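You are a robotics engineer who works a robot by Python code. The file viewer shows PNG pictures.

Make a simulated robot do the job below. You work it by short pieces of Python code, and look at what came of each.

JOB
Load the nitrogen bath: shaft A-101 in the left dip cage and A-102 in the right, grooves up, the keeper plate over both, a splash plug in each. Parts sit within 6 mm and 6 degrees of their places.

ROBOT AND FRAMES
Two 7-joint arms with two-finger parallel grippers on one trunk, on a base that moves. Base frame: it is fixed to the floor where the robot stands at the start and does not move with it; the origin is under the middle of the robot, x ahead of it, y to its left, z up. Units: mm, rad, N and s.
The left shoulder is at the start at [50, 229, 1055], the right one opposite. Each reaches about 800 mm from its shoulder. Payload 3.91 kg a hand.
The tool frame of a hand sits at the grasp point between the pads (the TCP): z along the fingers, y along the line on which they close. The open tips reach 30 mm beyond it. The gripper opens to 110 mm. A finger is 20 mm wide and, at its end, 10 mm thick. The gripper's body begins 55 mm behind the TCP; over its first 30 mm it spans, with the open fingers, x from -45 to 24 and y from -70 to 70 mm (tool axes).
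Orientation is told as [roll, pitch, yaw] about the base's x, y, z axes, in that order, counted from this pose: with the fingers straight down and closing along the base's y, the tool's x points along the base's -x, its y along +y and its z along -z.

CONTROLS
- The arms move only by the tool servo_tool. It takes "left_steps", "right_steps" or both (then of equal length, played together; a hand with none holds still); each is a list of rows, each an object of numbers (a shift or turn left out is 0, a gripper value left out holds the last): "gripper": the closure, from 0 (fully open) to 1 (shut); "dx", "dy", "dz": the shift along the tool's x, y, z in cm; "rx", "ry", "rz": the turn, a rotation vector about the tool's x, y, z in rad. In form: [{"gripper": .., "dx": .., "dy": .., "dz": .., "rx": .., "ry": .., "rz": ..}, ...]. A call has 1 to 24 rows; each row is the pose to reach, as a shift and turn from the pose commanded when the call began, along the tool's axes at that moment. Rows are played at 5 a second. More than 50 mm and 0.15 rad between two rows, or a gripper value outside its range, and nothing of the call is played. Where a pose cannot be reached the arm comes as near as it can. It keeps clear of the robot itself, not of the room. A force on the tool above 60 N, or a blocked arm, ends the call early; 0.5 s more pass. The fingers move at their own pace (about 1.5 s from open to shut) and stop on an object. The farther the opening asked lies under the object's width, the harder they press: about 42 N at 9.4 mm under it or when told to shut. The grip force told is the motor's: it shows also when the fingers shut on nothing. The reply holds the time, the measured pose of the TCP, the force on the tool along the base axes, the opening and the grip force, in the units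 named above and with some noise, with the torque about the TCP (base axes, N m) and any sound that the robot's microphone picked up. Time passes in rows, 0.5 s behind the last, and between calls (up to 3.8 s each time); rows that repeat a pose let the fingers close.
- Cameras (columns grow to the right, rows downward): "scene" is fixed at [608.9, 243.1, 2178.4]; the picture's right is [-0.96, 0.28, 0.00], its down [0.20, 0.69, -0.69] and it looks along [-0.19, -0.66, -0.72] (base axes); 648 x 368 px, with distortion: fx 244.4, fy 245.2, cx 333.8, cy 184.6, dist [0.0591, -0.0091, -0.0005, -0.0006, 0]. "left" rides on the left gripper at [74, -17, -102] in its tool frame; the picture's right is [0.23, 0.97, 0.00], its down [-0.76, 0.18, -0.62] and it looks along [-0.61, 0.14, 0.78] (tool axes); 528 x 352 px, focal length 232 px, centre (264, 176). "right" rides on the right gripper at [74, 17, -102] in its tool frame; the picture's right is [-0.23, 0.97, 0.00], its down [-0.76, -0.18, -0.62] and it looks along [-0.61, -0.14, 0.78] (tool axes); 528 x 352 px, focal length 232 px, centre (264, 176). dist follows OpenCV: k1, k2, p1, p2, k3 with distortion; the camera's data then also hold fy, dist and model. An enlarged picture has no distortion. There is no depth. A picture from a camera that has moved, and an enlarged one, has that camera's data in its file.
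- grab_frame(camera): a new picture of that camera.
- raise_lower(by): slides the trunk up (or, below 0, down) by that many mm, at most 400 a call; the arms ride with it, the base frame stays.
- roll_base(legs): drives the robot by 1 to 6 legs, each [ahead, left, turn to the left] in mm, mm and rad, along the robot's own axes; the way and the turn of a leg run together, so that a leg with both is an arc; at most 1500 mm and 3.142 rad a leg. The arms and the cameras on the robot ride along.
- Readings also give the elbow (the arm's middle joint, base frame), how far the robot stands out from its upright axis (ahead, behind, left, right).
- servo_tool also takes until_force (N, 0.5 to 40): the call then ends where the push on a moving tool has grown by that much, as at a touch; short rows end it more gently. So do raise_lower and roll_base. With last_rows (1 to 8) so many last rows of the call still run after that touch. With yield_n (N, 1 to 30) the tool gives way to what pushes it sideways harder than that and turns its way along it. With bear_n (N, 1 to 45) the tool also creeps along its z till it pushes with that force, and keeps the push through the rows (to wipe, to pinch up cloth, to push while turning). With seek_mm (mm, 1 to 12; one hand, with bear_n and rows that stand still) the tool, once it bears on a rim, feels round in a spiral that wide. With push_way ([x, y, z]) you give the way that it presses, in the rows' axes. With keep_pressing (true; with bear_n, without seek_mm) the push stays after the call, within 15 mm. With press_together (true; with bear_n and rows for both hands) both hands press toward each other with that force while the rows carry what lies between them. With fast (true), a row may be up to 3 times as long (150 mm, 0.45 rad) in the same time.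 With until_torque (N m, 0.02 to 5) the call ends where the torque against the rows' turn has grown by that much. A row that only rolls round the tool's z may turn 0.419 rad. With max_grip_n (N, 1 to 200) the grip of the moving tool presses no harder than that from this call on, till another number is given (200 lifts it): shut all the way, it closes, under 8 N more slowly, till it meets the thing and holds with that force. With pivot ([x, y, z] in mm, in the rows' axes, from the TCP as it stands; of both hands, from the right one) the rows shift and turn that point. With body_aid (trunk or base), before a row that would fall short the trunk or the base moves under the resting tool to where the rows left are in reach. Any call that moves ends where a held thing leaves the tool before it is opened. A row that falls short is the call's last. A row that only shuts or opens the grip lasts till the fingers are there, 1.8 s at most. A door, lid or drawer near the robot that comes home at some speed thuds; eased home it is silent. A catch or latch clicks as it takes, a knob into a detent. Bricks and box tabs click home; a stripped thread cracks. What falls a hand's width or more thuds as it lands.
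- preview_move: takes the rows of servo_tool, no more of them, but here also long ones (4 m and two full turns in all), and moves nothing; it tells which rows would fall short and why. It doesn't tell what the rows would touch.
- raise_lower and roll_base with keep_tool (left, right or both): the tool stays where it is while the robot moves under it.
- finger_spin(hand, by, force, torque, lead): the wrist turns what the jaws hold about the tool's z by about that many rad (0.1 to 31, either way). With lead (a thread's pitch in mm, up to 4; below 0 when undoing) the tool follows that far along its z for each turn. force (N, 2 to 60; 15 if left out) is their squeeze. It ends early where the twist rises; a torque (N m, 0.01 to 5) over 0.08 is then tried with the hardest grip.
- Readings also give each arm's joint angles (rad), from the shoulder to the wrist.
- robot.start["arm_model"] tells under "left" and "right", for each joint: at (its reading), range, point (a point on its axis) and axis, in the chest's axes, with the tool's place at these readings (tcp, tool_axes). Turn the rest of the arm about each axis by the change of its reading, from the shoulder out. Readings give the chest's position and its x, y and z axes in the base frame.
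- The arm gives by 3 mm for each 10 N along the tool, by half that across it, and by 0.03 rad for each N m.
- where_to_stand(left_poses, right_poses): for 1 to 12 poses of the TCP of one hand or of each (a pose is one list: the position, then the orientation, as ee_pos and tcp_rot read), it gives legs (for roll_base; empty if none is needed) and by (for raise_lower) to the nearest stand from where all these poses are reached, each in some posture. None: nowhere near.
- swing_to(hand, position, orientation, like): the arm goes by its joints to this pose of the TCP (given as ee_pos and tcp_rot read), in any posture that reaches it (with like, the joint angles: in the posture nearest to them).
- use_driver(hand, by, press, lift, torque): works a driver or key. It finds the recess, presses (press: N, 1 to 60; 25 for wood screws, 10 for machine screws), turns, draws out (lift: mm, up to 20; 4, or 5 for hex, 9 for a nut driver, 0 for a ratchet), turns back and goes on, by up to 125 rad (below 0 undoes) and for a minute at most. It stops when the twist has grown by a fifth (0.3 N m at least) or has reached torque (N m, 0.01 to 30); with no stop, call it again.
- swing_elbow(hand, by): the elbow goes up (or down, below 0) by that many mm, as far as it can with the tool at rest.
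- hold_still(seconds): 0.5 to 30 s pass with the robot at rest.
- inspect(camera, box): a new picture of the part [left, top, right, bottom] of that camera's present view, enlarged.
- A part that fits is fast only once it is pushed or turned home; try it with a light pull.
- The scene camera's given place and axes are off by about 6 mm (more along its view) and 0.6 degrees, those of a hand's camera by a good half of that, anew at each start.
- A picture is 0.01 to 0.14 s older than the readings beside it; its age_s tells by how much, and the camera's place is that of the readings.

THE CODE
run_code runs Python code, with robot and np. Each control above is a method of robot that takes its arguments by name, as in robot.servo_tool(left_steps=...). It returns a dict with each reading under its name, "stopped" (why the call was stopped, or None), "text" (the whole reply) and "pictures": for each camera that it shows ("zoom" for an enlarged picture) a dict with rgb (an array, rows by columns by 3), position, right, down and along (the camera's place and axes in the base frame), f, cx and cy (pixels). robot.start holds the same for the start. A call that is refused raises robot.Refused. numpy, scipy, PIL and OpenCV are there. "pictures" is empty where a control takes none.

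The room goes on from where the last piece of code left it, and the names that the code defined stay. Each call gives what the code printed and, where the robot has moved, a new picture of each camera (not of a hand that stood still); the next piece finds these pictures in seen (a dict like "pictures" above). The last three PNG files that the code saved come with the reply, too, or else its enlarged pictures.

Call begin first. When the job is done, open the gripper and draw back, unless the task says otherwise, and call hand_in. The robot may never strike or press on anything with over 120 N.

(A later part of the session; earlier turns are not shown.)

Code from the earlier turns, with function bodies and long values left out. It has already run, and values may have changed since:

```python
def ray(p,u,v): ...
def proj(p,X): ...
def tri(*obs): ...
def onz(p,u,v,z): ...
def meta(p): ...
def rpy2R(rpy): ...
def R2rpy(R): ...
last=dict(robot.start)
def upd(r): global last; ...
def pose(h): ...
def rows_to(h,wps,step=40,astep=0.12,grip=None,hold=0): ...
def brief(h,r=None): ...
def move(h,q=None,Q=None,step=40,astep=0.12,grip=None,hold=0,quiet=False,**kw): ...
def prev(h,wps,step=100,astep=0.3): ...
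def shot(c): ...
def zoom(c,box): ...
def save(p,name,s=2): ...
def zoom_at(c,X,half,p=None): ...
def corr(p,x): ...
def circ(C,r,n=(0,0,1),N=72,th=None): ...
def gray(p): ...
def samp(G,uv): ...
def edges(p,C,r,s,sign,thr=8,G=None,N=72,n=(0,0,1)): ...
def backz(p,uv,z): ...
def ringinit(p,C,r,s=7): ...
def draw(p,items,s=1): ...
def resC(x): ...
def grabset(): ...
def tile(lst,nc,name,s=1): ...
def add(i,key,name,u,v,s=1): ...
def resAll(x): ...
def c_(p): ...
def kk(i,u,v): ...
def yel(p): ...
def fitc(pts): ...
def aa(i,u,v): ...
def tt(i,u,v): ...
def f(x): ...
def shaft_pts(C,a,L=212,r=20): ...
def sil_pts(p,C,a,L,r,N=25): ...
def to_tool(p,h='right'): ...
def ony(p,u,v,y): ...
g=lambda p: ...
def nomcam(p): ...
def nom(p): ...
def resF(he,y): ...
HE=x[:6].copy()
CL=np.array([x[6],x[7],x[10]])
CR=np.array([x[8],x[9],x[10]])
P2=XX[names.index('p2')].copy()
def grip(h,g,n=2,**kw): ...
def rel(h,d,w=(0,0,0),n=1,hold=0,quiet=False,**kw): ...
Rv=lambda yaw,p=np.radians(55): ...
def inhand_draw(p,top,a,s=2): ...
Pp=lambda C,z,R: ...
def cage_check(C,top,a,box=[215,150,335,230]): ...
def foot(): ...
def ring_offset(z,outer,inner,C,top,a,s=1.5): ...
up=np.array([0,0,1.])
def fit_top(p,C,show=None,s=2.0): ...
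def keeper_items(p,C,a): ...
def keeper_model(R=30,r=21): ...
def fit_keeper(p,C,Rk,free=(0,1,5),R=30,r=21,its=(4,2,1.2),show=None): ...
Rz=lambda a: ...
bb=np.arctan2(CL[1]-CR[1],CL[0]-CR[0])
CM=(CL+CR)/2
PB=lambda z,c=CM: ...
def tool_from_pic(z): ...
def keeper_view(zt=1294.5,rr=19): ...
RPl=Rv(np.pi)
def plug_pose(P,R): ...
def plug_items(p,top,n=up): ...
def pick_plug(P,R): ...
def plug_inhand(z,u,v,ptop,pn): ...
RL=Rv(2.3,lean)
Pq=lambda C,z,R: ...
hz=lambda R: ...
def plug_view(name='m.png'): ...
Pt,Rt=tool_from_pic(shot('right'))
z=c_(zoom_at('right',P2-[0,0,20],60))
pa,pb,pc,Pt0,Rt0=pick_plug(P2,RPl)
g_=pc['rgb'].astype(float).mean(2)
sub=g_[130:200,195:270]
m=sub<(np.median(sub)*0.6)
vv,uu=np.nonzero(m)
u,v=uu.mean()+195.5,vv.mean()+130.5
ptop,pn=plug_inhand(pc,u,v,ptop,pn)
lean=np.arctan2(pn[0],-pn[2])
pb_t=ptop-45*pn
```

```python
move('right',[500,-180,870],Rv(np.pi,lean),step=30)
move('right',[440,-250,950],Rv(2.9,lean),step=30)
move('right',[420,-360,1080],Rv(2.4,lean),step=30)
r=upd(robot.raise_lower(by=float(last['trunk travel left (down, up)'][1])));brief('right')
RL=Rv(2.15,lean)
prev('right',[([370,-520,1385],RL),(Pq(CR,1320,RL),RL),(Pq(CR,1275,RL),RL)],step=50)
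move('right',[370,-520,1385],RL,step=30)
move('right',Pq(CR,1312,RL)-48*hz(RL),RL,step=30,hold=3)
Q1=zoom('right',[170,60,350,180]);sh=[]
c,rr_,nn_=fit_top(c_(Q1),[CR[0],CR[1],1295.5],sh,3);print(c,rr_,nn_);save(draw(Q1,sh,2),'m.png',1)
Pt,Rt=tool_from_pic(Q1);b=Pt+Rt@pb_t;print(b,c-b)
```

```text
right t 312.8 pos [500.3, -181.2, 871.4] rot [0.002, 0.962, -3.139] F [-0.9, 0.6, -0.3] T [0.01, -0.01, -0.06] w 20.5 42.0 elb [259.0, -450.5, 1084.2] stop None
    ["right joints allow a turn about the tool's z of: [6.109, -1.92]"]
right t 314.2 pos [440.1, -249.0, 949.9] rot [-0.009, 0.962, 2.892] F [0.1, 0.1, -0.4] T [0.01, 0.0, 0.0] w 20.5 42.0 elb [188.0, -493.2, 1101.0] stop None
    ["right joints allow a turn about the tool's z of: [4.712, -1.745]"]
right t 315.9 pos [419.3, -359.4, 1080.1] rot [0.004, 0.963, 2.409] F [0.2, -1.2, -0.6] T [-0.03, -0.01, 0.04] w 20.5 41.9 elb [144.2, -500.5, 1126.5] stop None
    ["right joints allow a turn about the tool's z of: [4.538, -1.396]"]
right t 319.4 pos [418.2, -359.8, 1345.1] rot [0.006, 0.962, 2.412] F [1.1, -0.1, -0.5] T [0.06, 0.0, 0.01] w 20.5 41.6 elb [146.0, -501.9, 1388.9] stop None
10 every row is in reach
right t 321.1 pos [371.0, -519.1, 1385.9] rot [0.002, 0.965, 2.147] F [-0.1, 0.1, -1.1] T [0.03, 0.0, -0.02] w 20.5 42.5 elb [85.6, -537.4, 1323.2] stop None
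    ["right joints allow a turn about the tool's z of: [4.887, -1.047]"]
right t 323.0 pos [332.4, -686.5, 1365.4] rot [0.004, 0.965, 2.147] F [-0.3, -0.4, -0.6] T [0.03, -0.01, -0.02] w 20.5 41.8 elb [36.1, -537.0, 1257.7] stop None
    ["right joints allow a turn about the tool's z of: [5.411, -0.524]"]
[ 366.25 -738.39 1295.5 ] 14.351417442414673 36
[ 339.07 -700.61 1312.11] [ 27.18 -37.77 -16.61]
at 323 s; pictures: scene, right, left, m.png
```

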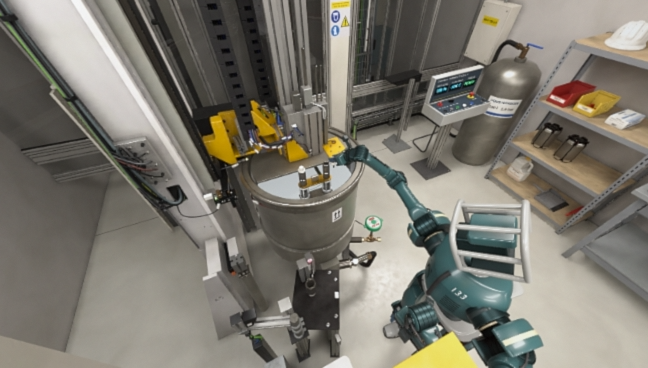

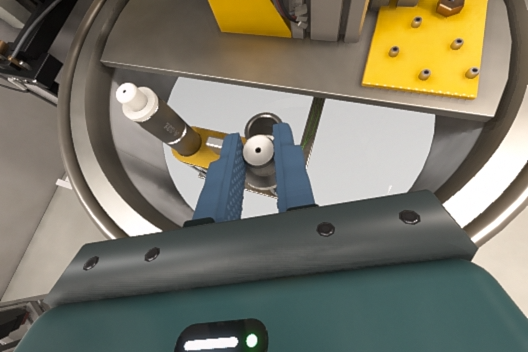

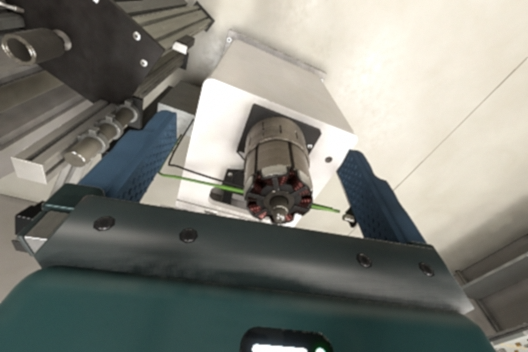

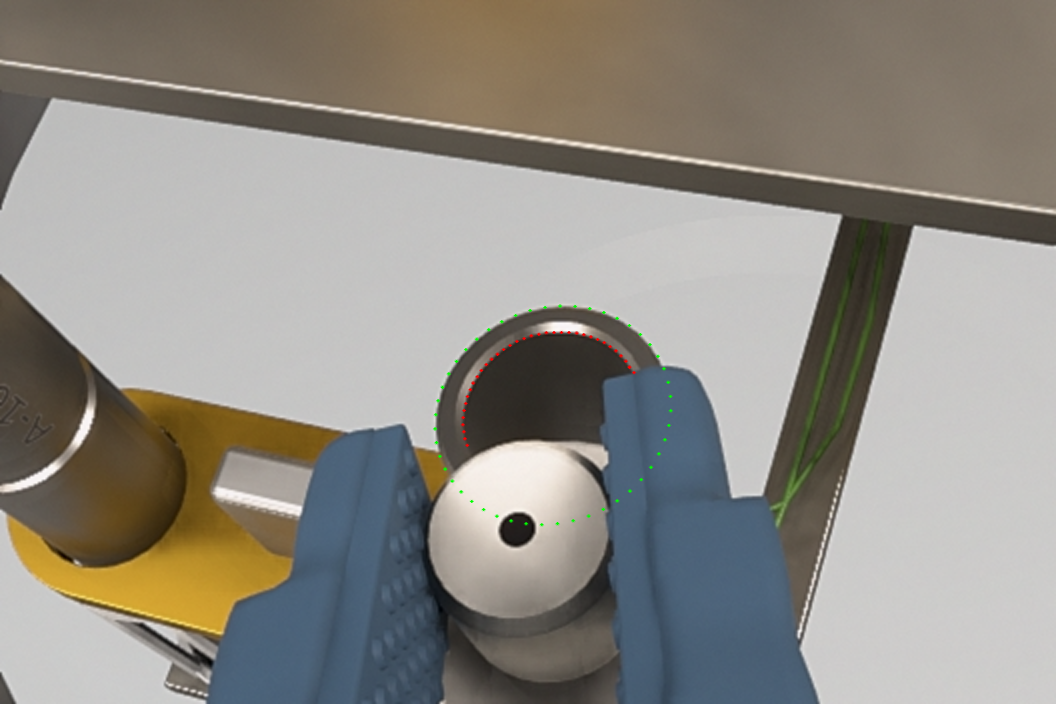

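```python
rel('right',[c[0]-b[0],c[1]-b[1],0],n=5,until_force=4)
rel('right',[0,0,-10],n=3,hold=3,until_force=3)
z,im=plug_view();zs_=zoom('scene',[303,145,348,185]);tile([im,zs_],2,'m.png')
```

```text
right t 325.3 pos [358.7, -722.5, 1363.1] rot [0.002, 0.965, 2.147] F [0.8, -0.3, -0.8] T [-0.01, 0.01, -0.03] w 20.5 42.4 elb [52.4, -542.5, 1279.5] stop None
    ["right joints allow a turn about the tool's z of: [5.411, -0.349]"]
right t 326.7 pos [359.3, -723.8, 1354.2] rot [0.002, 0.965, 2.147] F [-0.5, 0.2, -0.2] T [0.01, 0.0, -0.04] w 20.5 42.0 elb [47.2, -537.2, 1272.7] stop None
    ["right joints allow a turn about the tool's z of: [5.585, -0.349]"]
plug foot [ 366.28 -735.25 1300.95] axis [ -0.1    0.33 100.  ]
at 327 s; pictures: scene, right, m.png
```

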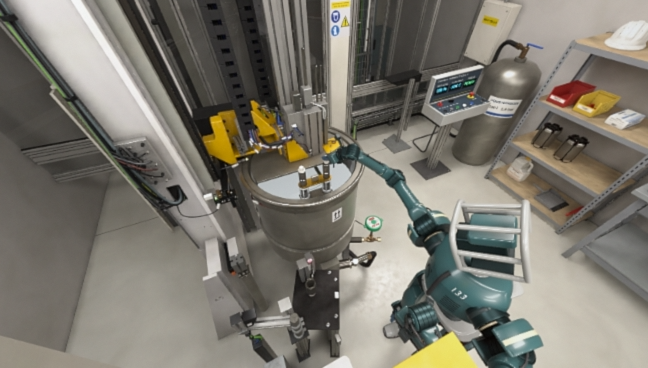

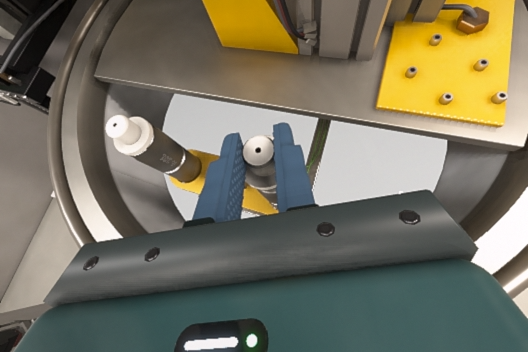

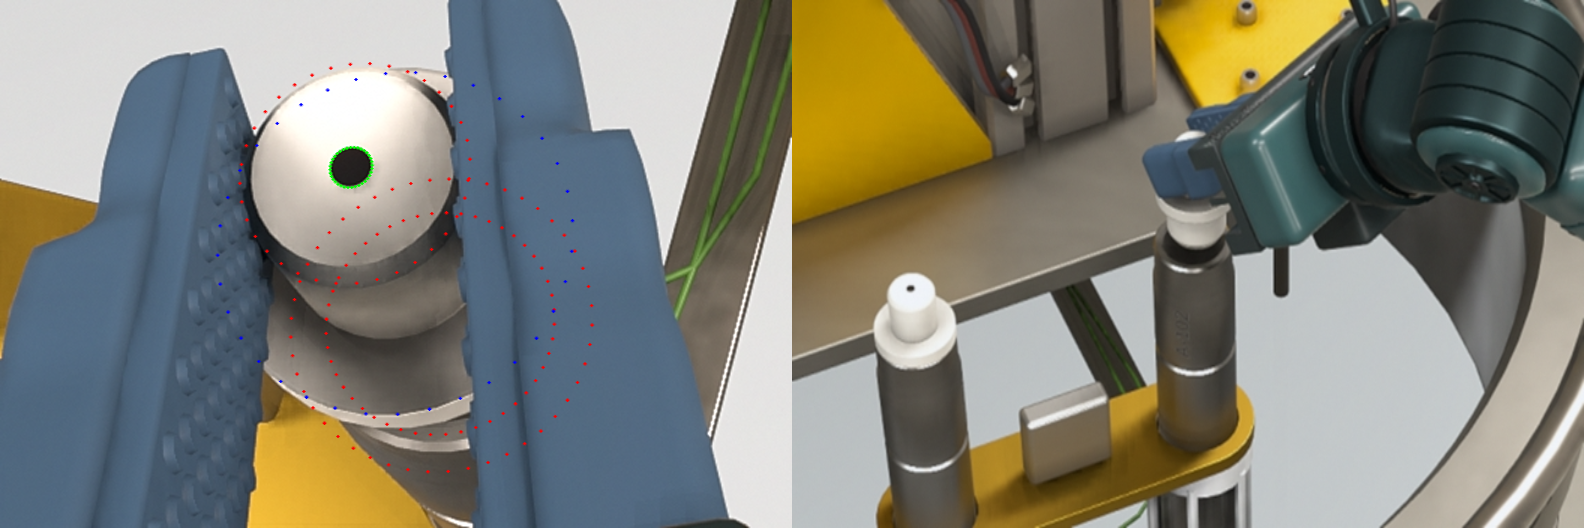

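```python
rel('right',[0.1,-2.9,-1],n=2,hold=3,until_force=3)
z,im=plug_view();zs_=zoom('scene',[303,145,348,185]);tile([im,zs_],2,'m.png')
```

```text
right t 327.9 pos [358.9, -726.3, 1352.5] rot [0.004, 0.965, 2.147] F [1.1, 0.0, -1.5] T [0.04, 0.02, -0.01] w 20.5 41.9 elb [47.5, -542.5, 1273.3] stop None
    ["right joints allow a turn about the tool's z of: [5.585, -0.349]"]
plug foot [ 365.65 -737.67 1300.19] axis [  0.15   0.22 100.  ]
at 328 s; pictures: scene, m.png
```

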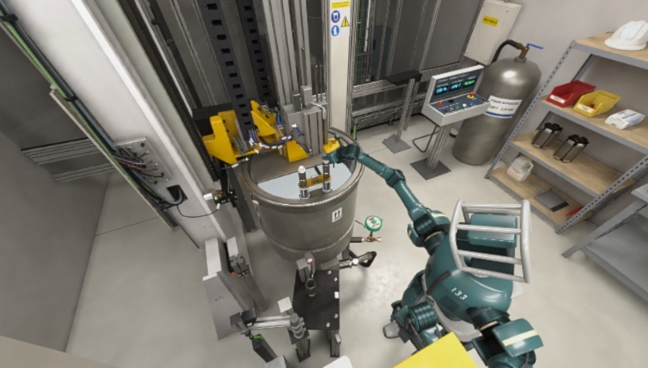

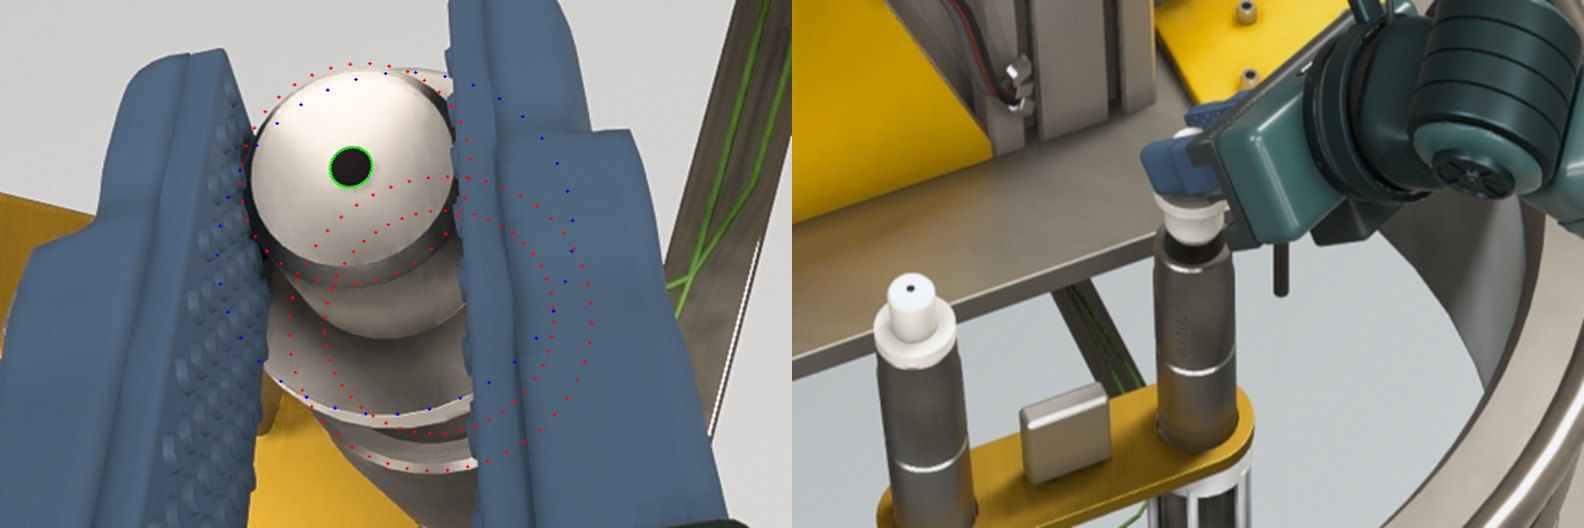

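```python
rel('right',[0,0,-30],n=22,until_force=6)
r=upd(robot.hold_still(seconds=0.8));brief('right')
z,im=plug_view();zs_=zoom('scene',[303,145,348,185]);tile([im,zs_],2,'m.png')
```

```text
right t 332.5 pos [358.4, -726.0, 1326.4] rot [-0.004, 0.97, 2.141] F [1.6, 0.1, 3.3] T [-0.01, -0.12, 0.0] w 20.5 42.3 elb [34.9, -536.4, 1260.2] stop None
    ["right joints allow a turn about the tool's z of: [5.585, -0.524]"]
right t 333.3 pos [358.4, -726.1, 1326.4] rot [-0.004, 0.97, 2.141] F [0.5, -0.7, 3.8] T [0.02, -0.06, -0.01] w 20.5 42.2 elb [34.9, -536.4, 1260.2] stop None
plug foot [ 365.35 -737.33 1274.04] axis [ -0.7    0.39 100.  ]
at 333 s; pictures: scene, right, m.png
```

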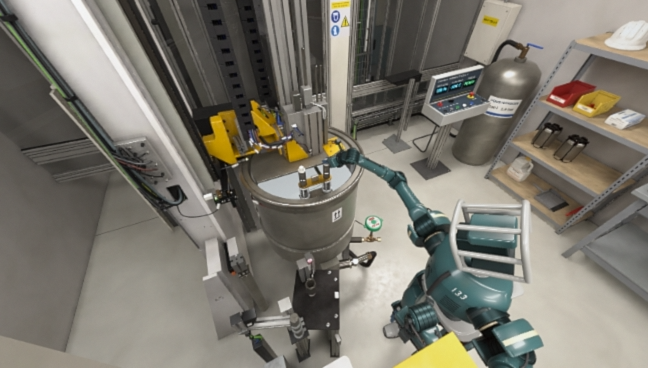

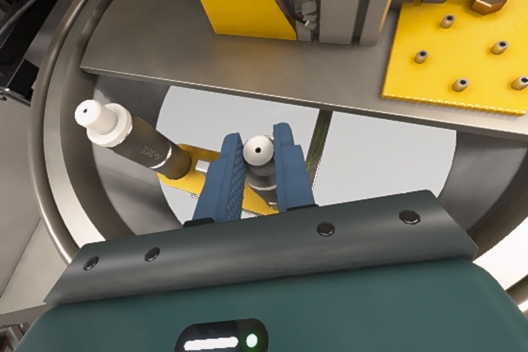

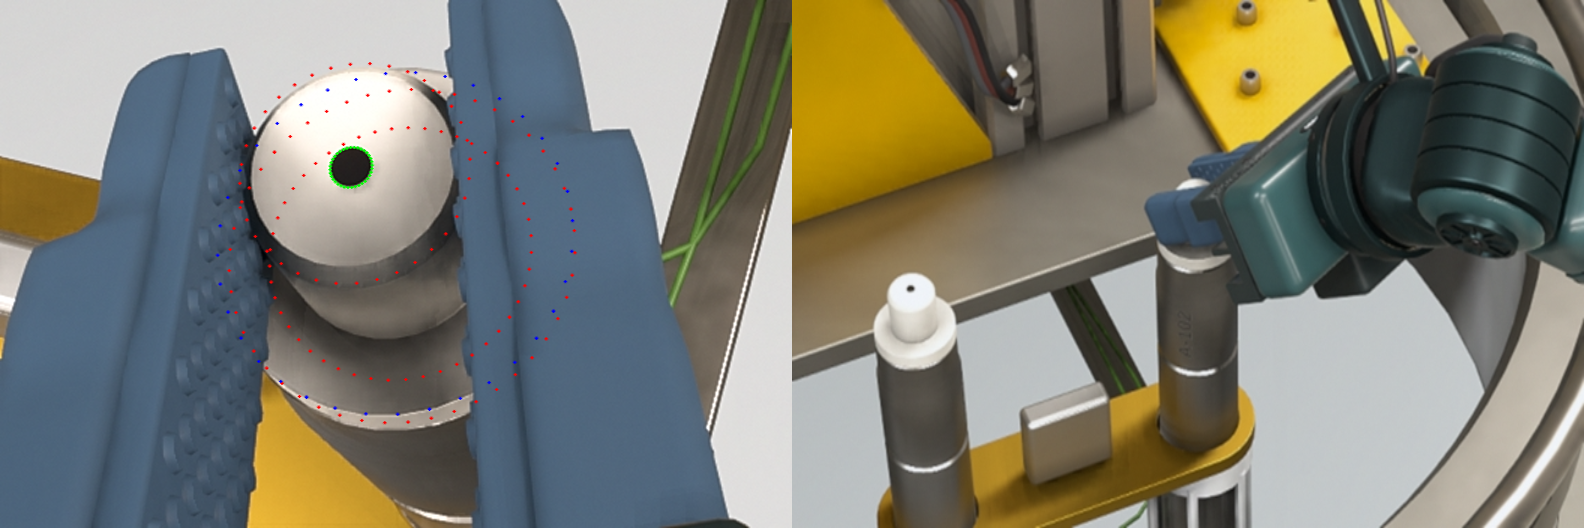

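```python
rel('right',[0,0,-1.5],n=2,hold=4)
Pt,Rt=tool_from_pic(shot('right'));print(Pt+Rt@pb_t)
rel('right',[0.8,0,2.3],n=2,hold=2)
grip('right',0.62,3)
rel('right',-hz(RL)*15+[0,0,25],n=4,until_force=5)
rel('right',-hz(RL)*55+[0,0,25],n=3)
move('right',[390,-560,1370],Rv(1.85,1.0),grip=0.0)
move('right',[410,-520,1290],Rv(1.75,1.45),step=25,hold=3)
Fa=zoom('right',[130,20,430,220]);Fb=zoom('scene',[286,158,346,208]);tile([Fa,Fb],2,'m.png',1.5)
```

```text
right t 334.6 pos [358.0, -723.5, 1327.4] rot [-0.001, 0.974, 2.143] F [0.8, -1.2, 7.8] T [-0.03, -0.05, 0.01] w 20.5 42.4 elb [34.2, -540.5, 1257.2] stop None
    ["right joints allow a turn about the tool's z of: [5.411, -0.524]"]
[ 365.88 -735.63 1273.93]
right t 335.6 pos [359.4, -723.9, 1326.2] rot [0.002, 0.97, 2.148] F [0.4, -0.3, 4.6] T [0.01, 0.0, 0.02] w 20.5 42.1 elb [35.5, -540.0, 1259.0] stop None
    ["right joints allow a turn about the tool's z of: [5.411, -0.524]"]
right t 337.6 pos [359.9, -725.2, 1326.1] rot [-0.002, 0.965, 2.145] F [-0.5, -0.9, -0.3] T [-0.01, -0.02, -0.01] w 41.2 0.1 elb [36.3, -540.7, 1259.9] stop None
    ["right joints allow a turn about the tool's z of: [5.585, -0.524]"]
right t 339.3 pos [352.3, -713.2, 1349.2] rot [-0.002, 0.965, 2.145] F [0.0, 0.0, 0.9] T [-0.02, -0.01, 0.01] w 41.2 0.0 elb [37.2, -542.0, 1267.6] stop None
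    ["right joints allow a turn about the tool's z of: [5.585, -0.524]"]
right t 340.4 pos [319.6, -666.2, 1374.4] rot [0.001, 0.967, 2.145] F [0.3, -0.1, 0.0] T [0.02, 0.0, -0.02] w 41.2 0.1 elb [34.5, -538.6, 1260.8] stop None
    ["right joints allow a turn about the tool's z of: [5.411, -0.524]"]
right t 341.7 pos [389.3, -561.3, 1372.3] rot [-0.009, 0.995, 1.847] F [-0.3, 0.1, -0.6] T [0.01, 0.0, 0.01] w 109.9 0.0 elb [105.5, -528.6, 1340.5] stop None
    ["right joints allow a turn about the tool's z of: [4.712, -1.222]"]
right t 343.1 pos [409.4, -524.4, 1298.5] rot [0.027, 1.394, 1.788] F [-0.3, -0.3, 0.8] T [-0.02, 0.0, -0.02] w 109.9 0.1 elb [132.5, -512.5, 1373.9] stop None
    ['right hand out of reach, approached as far as the arm can: row 4 (row 4: joint 3, 6 at its end (1 is at the shoulder); short by 12.0 mm and 0.052 rad)', "right joints allow a turn about the tool's z of: [4.189, -1.571]"]
at 343 s; pictures: scene, right, m.png
```

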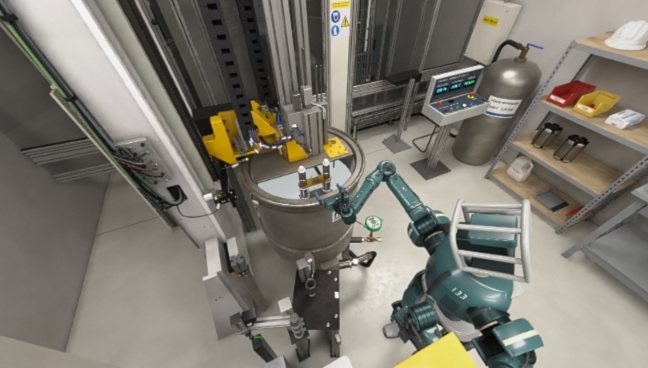

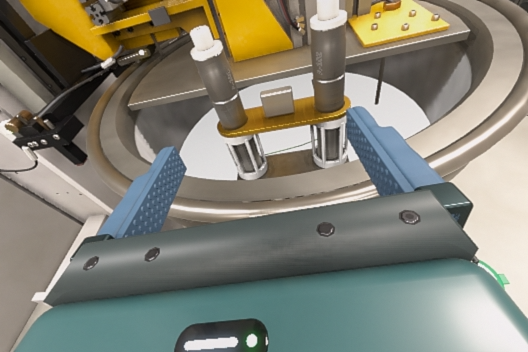

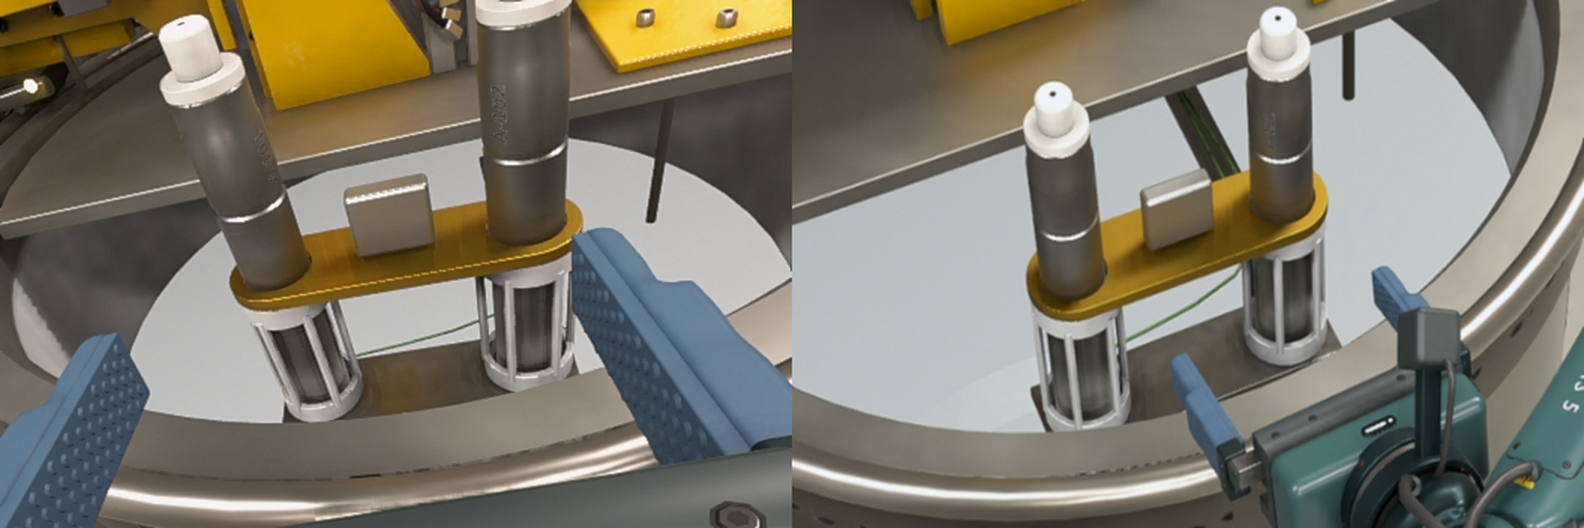

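```python
def final_items(p):
    it=[]
    for C in (CL,CR):
        B=np.array([C[0],C[1],0])
        it+=[(proj(p,circ(B+[0,0,1319],2,N=12)),(255,0,0)),(proj(p,circ(B+[0,0,1299],19,N=36)),(0,0,255)),(proj(p,circ(B+[0,0,1191.5],30,N=36)),(0,255,0))]
    return it
F1=c_(zoom('right',[120,0,420,200]))
move('right',[415,-590,1390],Rv(1.75,0.9),hold=3)
F2=c_(zoom('right',[130,20,430,220]))
tile([draw(F1,final_items(F1),1.5),draw(F2,final_items(F2),1.5)],2,'m.png')
sh=[];Cf,Rf=fit_keeper(F2,np.array([CM[0],CM[1],1191.5]),Rz(bb),show=sh);print(Cf,CM)
move('right',[380,-380,1330],Rv(2.3,0.7),hold=2)
r=upd(robot.hold_still(seconds=2))
Fb=zoom('scene',[286,158,346,208]);save(Fb,'f.png',1.5)
```

```text
right t 344.8 pos [414.8, -590.0, 1389.4] rot [-0.008, 0.895, 1.751] F [0.8, -1.0, 0.1] T [-0.02, 0.02, 0.01] w 109.9 0.1 elb [124.4, -517.3, 1381.8] stop None
    ["right joints allow a turn about the tool's z of: [4.887, -1.222]"]
keeper fit [-0.73  0.63  0.  ] [ 0.    0.   26.97] n 26 med res 0.10335303246668046
[ 435.87 -726.81 1191.5 ] [ 436.6  -727.45 1182.97]
right t 346.6 pos [379.7, -379.9, 1326.6] rot [0.012, 0.705, 2.307] F [1.4, -0.4, -0.7] T [0.01, 0.02, 0.02] w 109.9 0.0 elb [120.7, -515.7, 1383.4] stop None
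    ["right joints allow a turn about the tool's z of: [4.538, -1.396]"]
at 349 s; pictures: scene, right, m.png, f.png
```

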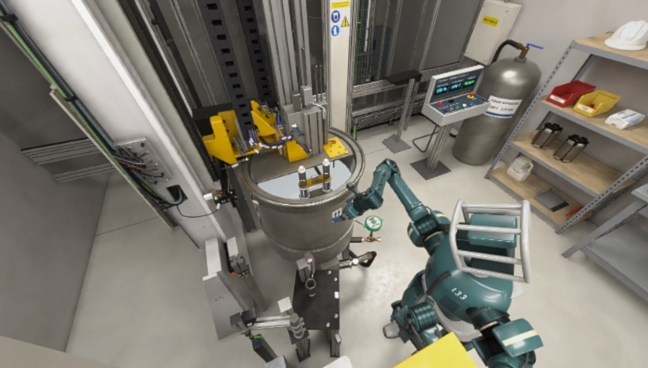

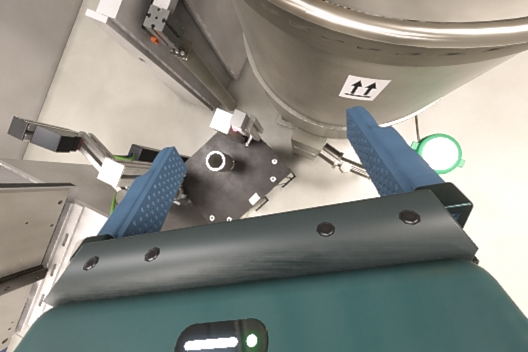

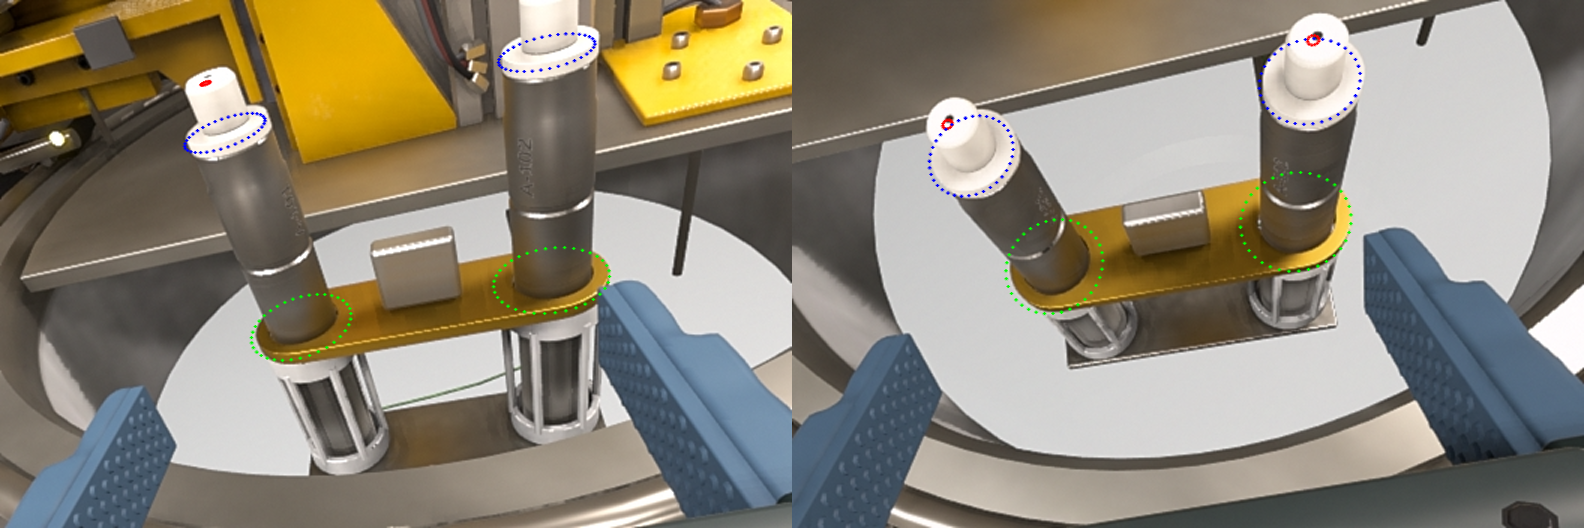

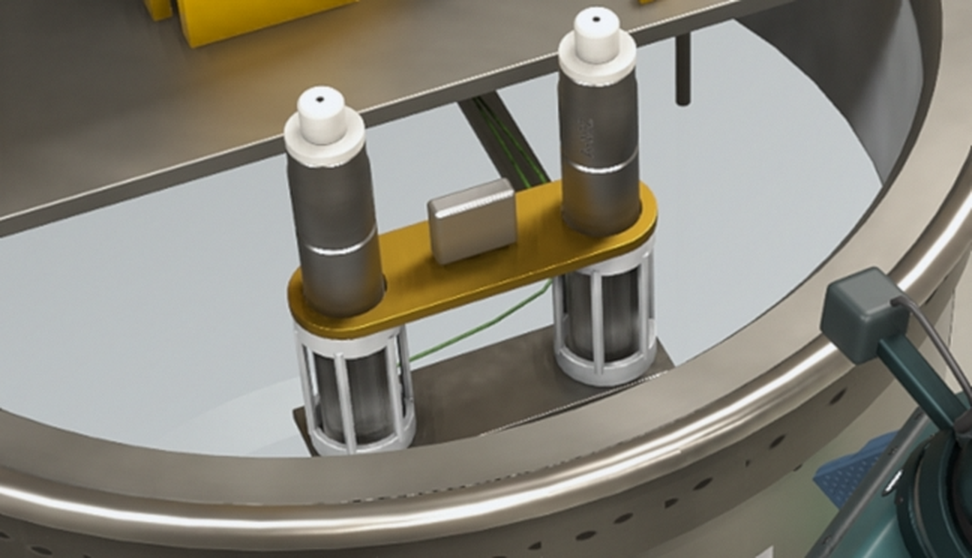

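Request:
hand_in()

```text
Handed in.
```

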